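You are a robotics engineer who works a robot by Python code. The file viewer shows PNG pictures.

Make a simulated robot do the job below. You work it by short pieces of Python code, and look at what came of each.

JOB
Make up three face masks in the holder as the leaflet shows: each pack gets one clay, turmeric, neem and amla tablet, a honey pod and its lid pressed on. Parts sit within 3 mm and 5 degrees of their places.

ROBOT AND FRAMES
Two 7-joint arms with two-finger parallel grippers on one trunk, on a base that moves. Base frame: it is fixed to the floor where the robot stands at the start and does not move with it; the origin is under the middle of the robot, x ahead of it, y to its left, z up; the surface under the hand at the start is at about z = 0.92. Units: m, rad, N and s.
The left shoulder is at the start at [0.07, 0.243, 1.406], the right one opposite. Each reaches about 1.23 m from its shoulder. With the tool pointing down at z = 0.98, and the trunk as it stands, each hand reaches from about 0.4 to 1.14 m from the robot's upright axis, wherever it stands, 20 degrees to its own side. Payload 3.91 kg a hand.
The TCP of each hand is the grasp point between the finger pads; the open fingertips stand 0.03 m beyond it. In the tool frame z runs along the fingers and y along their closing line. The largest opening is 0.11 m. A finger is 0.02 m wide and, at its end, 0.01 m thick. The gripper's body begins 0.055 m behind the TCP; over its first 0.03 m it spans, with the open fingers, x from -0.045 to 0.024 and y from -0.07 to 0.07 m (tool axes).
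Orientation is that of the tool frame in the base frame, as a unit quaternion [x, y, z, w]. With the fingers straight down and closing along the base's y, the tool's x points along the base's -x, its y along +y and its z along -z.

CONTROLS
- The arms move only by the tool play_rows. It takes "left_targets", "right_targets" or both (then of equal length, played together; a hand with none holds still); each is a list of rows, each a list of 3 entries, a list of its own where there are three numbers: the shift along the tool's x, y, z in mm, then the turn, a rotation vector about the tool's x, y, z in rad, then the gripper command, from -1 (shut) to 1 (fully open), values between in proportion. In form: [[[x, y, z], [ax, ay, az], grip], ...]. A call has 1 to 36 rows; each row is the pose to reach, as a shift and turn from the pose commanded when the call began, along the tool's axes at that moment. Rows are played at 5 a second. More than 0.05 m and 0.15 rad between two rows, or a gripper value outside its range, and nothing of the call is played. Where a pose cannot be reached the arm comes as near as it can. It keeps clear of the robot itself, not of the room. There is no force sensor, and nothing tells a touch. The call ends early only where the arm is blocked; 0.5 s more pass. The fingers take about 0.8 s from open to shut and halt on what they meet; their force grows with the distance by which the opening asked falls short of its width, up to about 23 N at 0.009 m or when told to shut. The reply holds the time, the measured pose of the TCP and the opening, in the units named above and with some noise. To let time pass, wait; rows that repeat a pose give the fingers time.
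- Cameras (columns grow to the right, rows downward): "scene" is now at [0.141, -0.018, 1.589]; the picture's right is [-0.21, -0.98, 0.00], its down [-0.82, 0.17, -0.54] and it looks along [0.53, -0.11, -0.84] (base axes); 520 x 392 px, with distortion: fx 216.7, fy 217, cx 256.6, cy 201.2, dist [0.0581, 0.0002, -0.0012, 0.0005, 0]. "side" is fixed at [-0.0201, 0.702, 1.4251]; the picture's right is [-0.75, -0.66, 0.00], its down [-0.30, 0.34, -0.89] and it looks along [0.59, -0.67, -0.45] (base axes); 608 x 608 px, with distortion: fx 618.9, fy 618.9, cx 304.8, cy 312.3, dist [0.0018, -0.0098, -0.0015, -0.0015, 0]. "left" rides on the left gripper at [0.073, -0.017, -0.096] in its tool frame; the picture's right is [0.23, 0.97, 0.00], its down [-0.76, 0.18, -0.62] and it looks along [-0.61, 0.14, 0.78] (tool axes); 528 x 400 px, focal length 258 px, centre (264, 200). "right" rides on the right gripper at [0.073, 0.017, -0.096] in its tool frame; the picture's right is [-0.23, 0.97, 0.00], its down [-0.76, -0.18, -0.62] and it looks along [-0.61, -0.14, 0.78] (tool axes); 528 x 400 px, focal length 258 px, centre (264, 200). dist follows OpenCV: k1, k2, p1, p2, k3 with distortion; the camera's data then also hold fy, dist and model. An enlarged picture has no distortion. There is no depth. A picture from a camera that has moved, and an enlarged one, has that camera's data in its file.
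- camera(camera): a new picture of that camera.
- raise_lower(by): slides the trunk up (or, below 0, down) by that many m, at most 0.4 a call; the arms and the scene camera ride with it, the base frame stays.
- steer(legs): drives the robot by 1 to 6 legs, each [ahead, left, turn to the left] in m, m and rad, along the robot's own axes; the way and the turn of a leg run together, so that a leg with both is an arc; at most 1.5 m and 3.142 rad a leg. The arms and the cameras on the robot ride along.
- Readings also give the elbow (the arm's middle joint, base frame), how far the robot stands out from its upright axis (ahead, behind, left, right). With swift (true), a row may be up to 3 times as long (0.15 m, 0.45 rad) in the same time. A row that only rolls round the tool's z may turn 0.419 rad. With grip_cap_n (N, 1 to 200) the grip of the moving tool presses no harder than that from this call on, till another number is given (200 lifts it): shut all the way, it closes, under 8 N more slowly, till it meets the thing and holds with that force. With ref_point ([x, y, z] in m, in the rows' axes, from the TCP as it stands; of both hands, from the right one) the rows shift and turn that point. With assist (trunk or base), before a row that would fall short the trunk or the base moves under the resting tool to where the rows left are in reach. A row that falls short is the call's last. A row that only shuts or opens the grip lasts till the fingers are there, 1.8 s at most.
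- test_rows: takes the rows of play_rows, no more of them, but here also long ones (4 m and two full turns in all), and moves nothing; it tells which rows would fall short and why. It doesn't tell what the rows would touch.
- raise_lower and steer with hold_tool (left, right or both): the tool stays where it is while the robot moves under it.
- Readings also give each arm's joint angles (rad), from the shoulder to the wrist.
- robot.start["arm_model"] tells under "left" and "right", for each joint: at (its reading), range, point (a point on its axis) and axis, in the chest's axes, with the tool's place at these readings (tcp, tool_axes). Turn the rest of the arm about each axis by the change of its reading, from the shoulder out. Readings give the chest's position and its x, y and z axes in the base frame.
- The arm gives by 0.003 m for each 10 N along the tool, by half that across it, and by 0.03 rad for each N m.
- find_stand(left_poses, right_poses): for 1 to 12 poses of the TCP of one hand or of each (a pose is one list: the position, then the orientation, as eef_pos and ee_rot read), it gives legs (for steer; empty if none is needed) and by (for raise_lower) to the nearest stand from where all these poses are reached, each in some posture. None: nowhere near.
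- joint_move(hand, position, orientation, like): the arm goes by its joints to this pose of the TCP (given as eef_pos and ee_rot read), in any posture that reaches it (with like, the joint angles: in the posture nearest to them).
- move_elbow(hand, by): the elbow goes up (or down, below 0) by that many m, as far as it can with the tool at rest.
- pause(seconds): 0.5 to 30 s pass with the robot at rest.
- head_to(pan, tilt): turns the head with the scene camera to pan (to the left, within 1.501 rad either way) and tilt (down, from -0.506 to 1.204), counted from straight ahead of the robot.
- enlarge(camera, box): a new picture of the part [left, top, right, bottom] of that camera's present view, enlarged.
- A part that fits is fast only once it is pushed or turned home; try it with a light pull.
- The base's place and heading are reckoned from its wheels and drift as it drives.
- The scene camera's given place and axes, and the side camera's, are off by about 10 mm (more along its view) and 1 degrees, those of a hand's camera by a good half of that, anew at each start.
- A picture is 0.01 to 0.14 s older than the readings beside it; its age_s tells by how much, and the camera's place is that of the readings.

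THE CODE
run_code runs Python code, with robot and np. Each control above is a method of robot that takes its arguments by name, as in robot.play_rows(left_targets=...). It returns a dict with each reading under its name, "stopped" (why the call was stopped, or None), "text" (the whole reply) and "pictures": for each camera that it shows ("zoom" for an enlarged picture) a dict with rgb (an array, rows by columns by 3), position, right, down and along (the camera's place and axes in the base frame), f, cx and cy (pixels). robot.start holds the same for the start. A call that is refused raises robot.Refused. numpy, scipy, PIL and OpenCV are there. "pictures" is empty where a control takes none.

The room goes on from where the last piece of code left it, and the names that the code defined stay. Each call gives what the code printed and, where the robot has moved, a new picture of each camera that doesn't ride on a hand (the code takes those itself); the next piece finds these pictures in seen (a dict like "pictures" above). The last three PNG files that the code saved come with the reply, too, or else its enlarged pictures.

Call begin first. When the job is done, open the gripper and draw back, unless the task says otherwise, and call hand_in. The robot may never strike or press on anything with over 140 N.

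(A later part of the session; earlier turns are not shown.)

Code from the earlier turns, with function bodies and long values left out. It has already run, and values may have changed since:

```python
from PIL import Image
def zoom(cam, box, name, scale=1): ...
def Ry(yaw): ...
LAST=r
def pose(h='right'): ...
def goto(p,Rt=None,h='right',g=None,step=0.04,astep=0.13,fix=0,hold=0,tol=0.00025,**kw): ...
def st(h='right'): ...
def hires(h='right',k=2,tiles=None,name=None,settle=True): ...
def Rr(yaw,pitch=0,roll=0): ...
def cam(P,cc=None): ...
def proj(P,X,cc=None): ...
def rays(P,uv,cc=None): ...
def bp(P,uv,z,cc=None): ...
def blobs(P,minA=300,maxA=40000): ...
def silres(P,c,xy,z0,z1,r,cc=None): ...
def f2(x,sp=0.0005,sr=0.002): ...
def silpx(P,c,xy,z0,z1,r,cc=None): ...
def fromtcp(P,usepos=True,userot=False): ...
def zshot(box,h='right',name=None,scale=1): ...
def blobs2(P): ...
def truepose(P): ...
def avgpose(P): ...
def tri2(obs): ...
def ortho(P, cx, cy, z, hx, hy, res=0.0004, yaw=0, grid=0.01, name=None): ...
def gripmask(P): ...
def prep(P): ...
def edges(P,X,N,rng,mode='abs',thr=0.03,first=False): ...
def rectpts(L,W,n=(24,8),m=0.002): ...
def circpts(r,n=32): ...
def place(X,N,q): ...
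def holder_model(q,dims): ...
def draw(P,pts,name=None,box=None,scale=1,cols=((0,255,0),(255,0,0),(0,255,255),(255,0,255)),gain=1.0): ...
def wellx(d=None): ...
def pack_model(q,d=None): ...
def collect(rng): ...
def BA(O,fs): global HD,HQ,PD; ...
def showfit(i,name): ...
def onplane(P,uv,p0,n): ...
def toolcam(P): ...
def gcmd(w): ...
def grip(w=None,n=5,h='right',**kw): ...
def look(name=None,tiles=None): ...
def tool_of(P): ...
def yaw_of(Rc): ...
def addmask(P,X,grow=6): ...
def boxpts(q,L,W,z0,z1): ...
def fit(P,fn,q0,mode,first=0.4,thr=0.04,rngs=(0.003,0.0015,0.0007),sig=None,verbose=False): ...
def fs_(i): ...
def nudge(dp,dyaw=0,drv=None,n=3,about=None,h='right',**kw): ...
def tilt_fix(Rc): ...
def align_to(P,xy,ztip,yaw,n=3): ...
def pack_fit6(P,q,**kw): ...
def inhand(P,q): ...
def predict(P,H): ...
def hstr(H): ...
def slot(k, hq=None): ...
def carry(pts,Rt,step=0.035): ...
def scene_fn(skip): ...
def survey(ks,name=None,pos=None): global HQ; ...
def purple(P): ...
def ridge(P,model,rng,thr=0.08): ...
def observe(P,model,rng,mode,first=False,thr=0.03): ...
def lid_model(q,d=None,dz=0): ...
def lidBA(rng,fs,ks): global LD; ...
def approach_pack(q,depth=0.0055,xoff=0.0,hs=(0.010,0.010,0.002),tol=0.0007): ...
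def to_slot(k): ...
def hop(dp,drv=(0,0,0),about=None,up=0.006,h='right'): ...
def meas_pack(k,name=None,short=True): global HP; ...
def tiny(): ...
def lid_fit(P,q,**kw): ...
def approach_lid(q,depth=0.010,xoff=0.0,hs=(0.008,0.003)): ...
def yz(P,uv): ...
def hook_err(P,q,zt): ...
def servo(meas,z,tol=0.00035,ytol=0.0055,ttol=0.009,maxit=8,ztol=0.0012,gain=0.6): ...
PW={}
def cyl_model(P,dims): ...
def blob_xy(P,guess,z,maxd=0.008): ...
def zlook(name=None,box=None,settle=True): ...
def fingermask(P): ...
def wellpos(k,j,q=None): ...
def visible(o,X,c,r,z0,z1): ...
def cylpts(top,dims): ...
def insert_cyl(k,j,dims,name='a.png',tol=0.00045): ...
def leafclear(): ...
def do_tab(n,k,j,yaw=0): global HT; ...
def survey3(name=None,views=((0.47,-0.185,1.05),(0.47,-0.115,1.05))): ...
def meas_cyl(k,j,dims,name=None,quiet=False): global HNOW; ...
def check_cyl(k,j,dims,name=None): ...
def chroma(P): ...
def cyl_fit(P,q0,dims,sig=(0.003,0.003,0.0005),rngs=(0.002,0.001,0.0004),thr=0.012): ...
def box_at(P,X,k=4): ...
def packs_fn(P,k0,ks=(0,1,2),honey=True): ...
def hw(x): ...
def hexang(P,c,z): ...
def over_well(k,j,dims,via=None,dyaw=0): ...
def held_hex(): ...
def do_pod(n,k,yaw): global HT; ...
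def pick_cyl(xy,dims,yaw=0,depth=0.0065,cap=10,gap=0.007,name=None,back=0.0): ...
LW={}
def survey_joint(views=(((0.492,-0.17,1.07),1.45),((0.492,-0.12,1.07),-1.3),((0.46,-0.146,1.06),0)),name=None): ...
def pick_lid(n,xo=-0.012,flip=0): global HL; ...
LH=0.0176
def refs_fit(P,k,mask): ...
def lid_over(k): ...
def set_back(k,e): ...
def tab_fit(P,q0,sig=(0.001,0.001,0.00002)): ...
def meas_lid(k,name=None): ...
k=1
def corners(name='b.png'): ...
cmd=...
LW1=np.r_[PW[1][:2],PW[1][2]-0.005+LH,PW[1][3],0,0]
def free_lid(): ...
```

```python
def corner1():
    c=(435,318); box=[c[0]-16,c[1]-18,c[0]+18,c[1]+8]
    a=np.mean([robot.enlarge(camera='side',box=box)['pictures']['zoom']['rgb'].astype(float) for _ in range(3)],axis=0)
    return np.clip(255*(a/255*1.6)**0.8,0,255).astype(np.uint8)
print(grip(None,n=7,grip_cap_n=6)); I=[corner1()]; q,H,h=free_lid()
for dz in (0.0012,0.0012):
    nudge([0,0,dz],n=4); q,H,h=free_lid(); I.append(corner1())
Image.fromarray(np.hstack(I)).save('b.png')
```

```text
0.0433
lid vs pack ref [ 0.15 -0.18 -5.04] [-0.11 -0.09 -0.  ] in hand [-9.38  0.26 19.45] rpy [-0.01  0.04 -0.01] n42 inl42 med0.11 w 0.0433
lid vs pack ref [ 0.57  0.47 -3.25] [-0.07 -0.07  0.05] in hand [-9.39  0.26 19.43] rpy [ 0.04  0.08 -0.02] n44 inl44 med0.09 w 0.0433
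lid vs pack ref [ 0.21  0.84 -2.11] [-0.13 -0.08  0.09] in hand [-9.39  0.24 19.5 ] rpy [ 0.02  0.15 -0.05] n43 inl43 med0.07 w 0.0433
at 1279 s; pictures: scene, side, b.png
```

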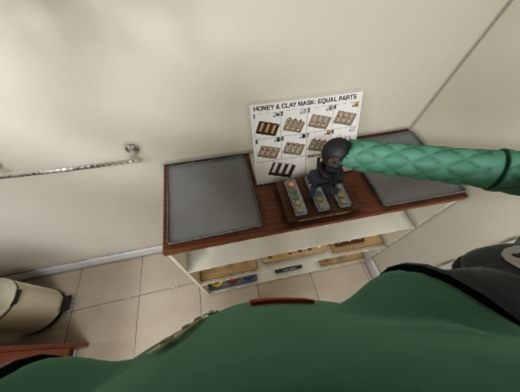

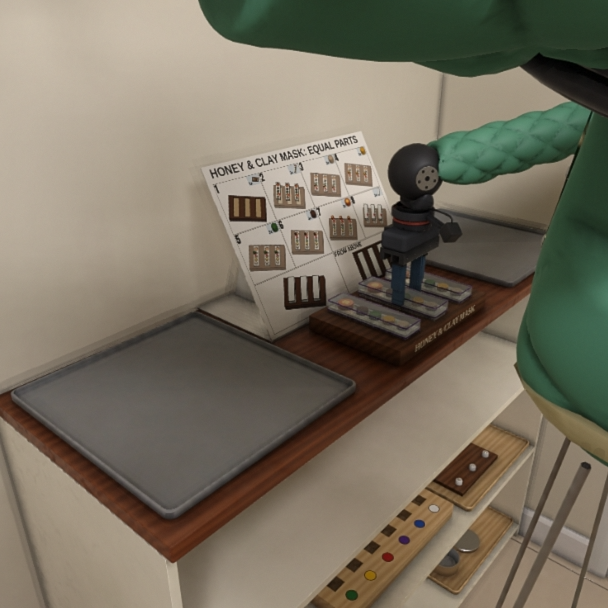

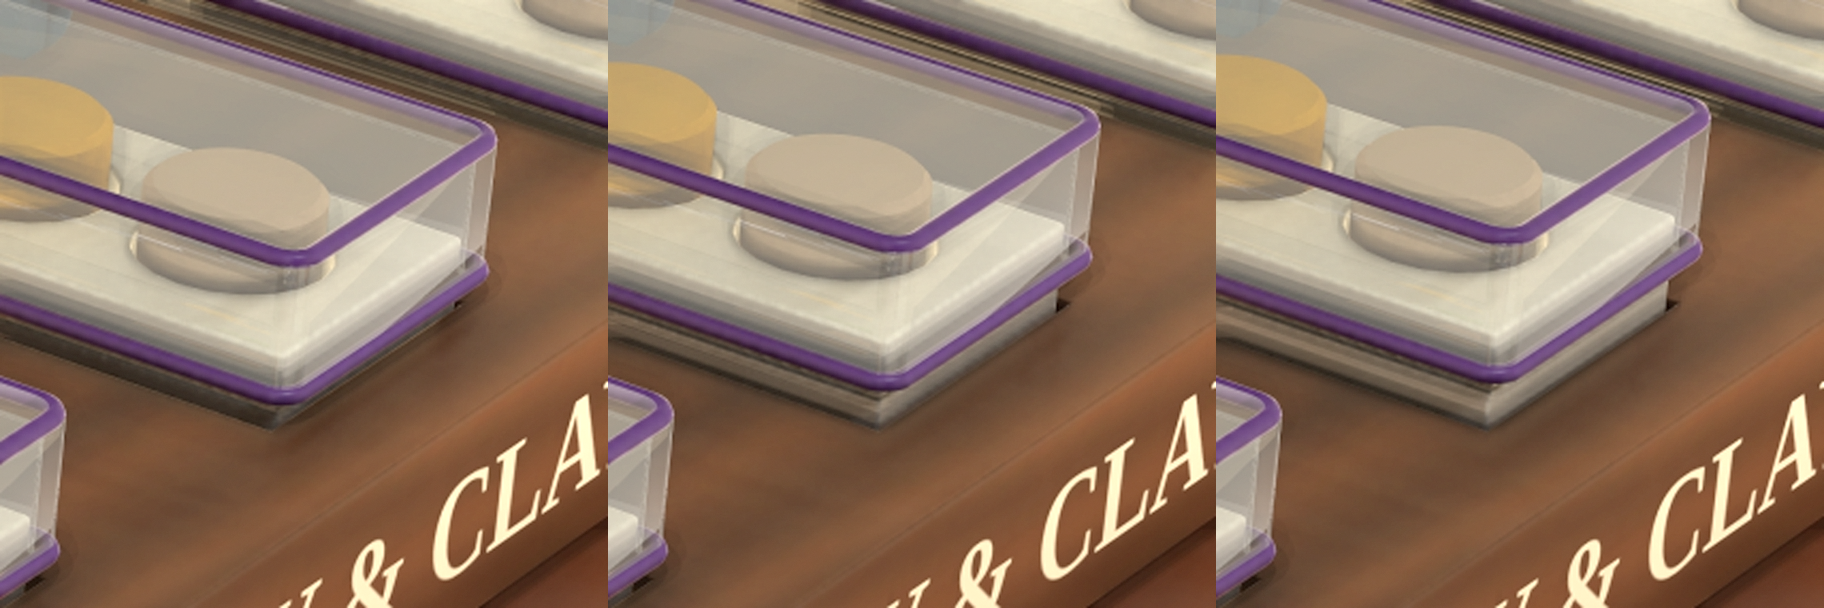

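```python
nudge([0,-0.0002,-0.0038],n=5); q,H,h=free_lid()
if q[2]-h[2]-LH>-0.0047:
    nudge([0,0,-0.0012],n=3); q,H,h=free_lid()
grip(0.056,n=8); q,H,h=free_lid()
nudge([0,0,0.03],n=4)
LW[1]=LW1.copy()
Ps=survey_joint(name='c.png')
ims=corners()
```

```text
lid vs pack ref [-0.2  -0.06 -4.96] [-0.12 -0.01 -0.19] in hand [-9.45  0.28 19.25] rpy [0.1  0.02 0.02] n41 inl41 med0.08 w 0.0433
lid vs pack ref [-0.1  -0.13 -5.1 ] [-0.23 -0.04  0.09] in hand [-10.27   0.26  18.6 ] rpy [ 0.06  0.24 -0.1 ] n65 inl64 med0.12 w 0.056
('L', 0) vs slot [ 0.54  1.13 20.6 ] yaw -0.03 tilt [0.34 0.01] n 203
('L', 1) vs slot [-0.26  0.08 20.69] yaw 0.09 tilt [0.07 0.04] n 295
('L', 2) vs slot [ 0.83  0.24 20.61] yaw -0.23 tilt [-0.06 -0.04] n 205
median res px 0.08666931750332921
at 1301 s; pictures: scene, side, c.png, b.png
```

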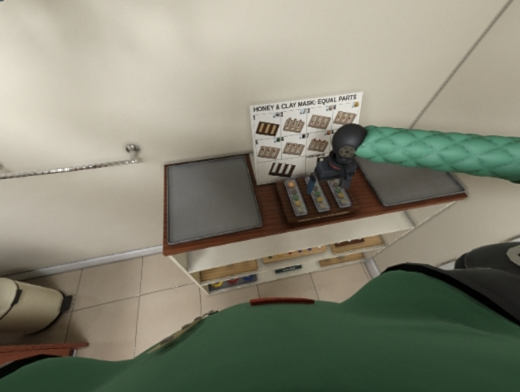

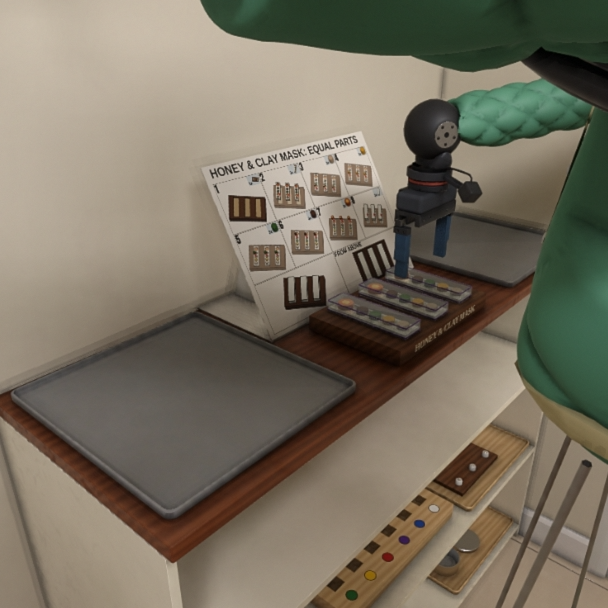

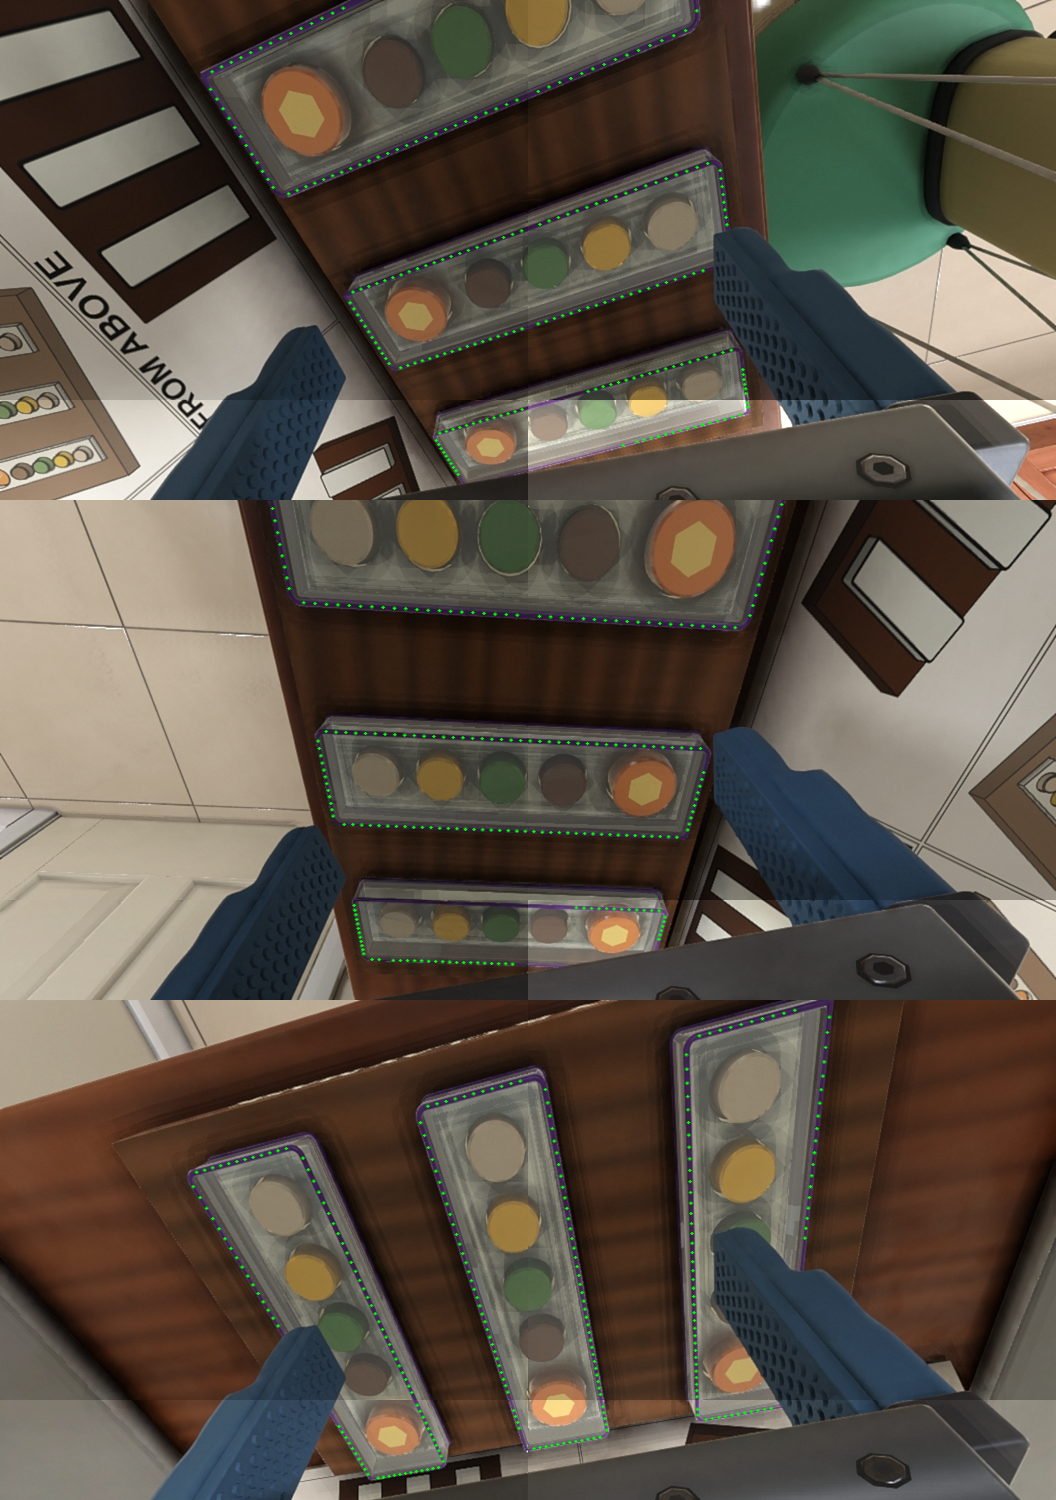

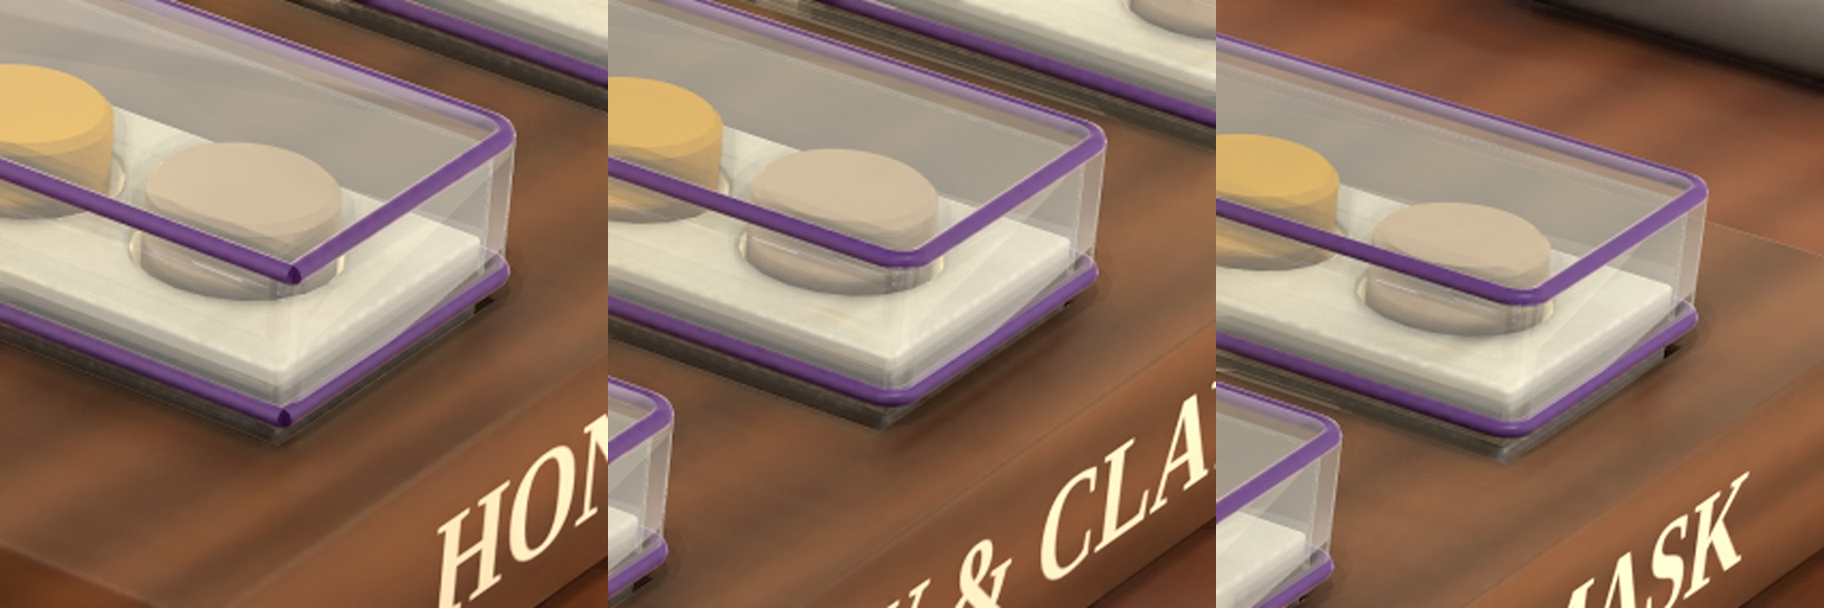

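```python
goto((0.45,-0.20,1.14),Ry(0)); goto((0.45,-0.42,1.20),Ry(0)); grip(0.11,n=3,grip_cap_n=200); st()
robot.pause(seconds=2)
zoom('side',[195,125,425,345],'a.png',2)
zoom('side',[305,235,490,375],'b.png',2)
zoom('scene',[240,85,375,230],'c.png',2);
```

```text
right [ 0.4479 -0.4189  1.2015] rpy [-0.12  0.57 -0.12] w 0.1098 q [0.813, 1.759, -1.021, 2.133, 1.573, -1.339, 0.414] elb [-0.0204, -0.5788, 1.5114] out [0.659, 0.27, 0.781, 0.865] t 1305.6
at 1308 s; pictures: scene, side, a.png, b.png, c.png
```

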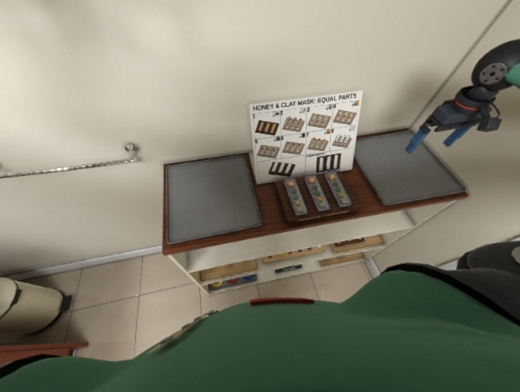

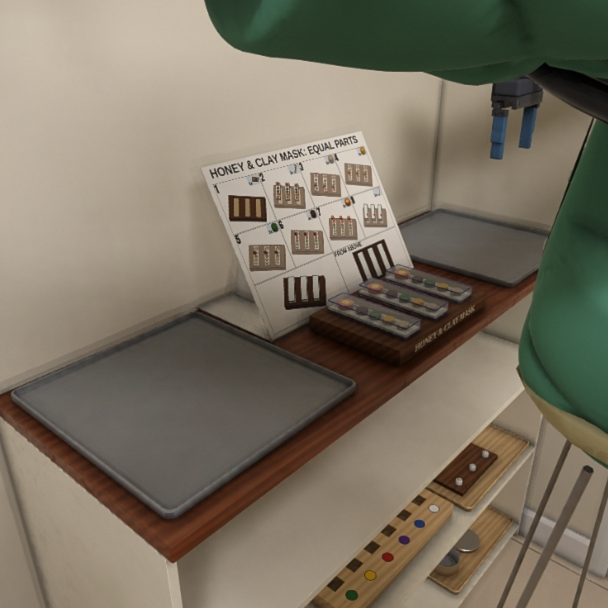

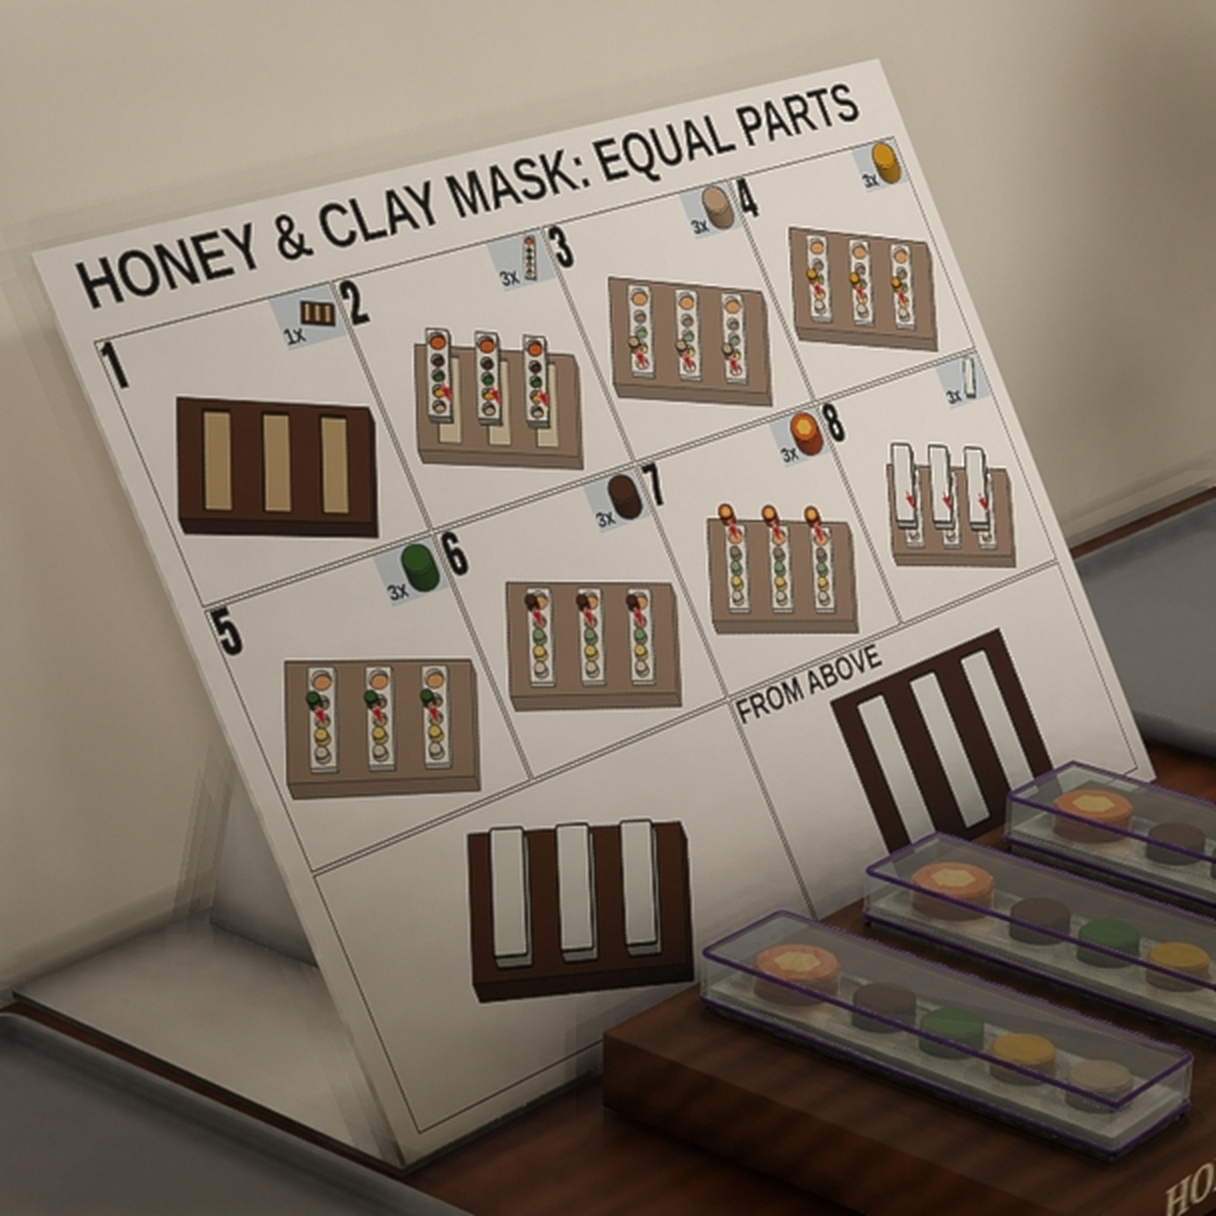

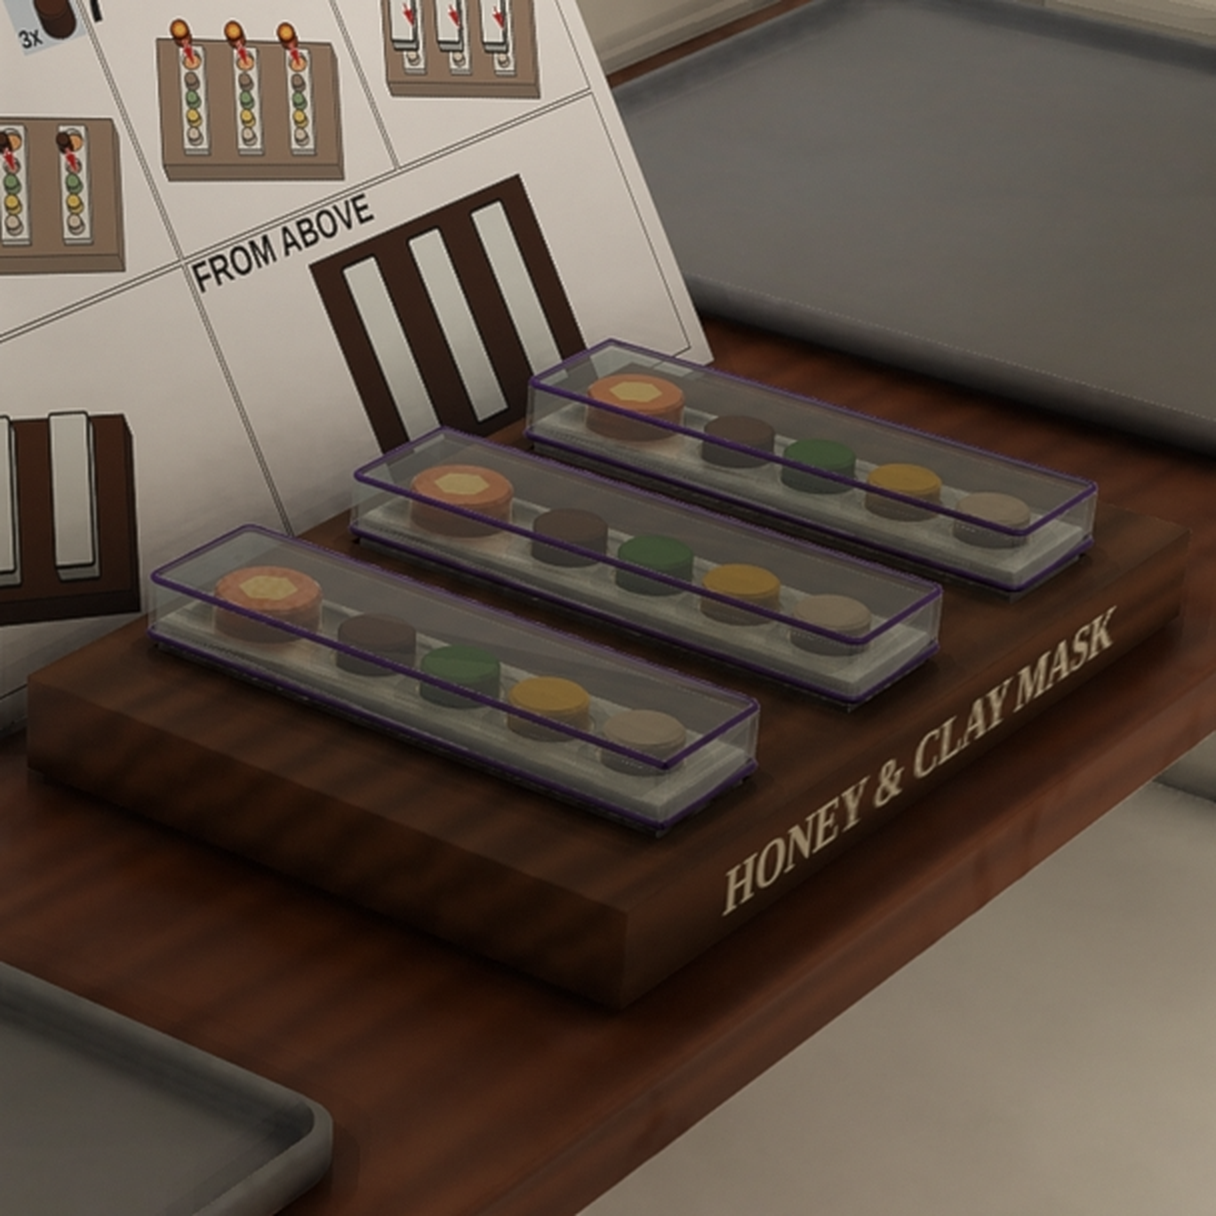

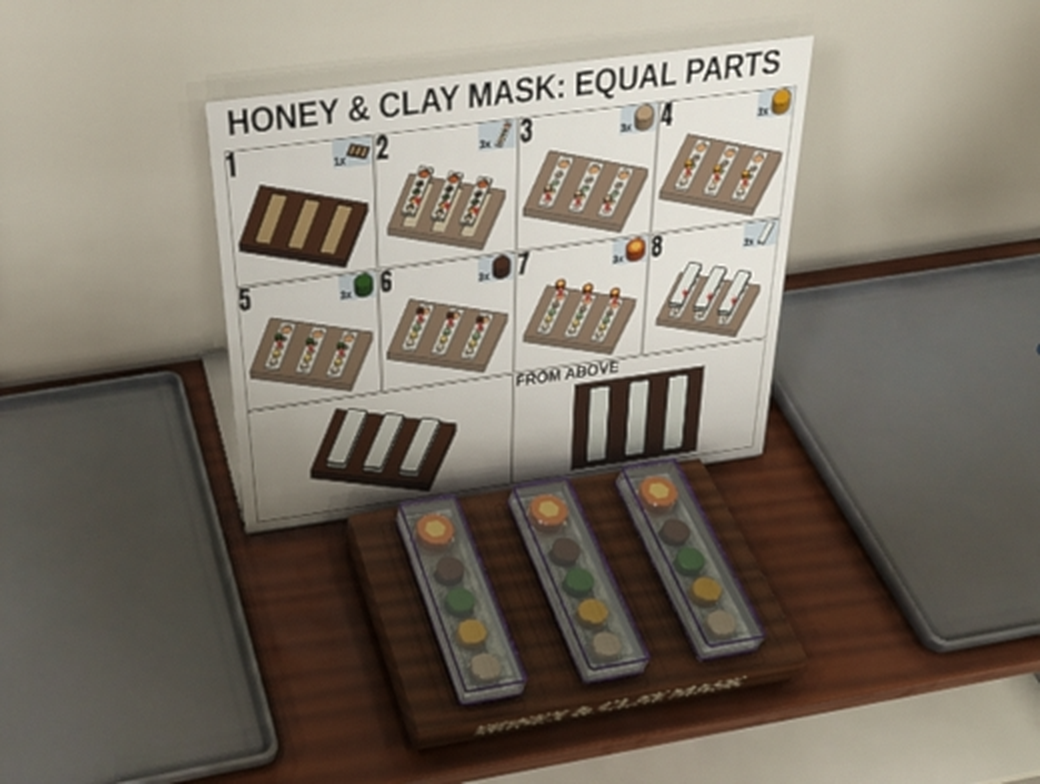

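Request:
hand_in()

```text
Handed in.
```

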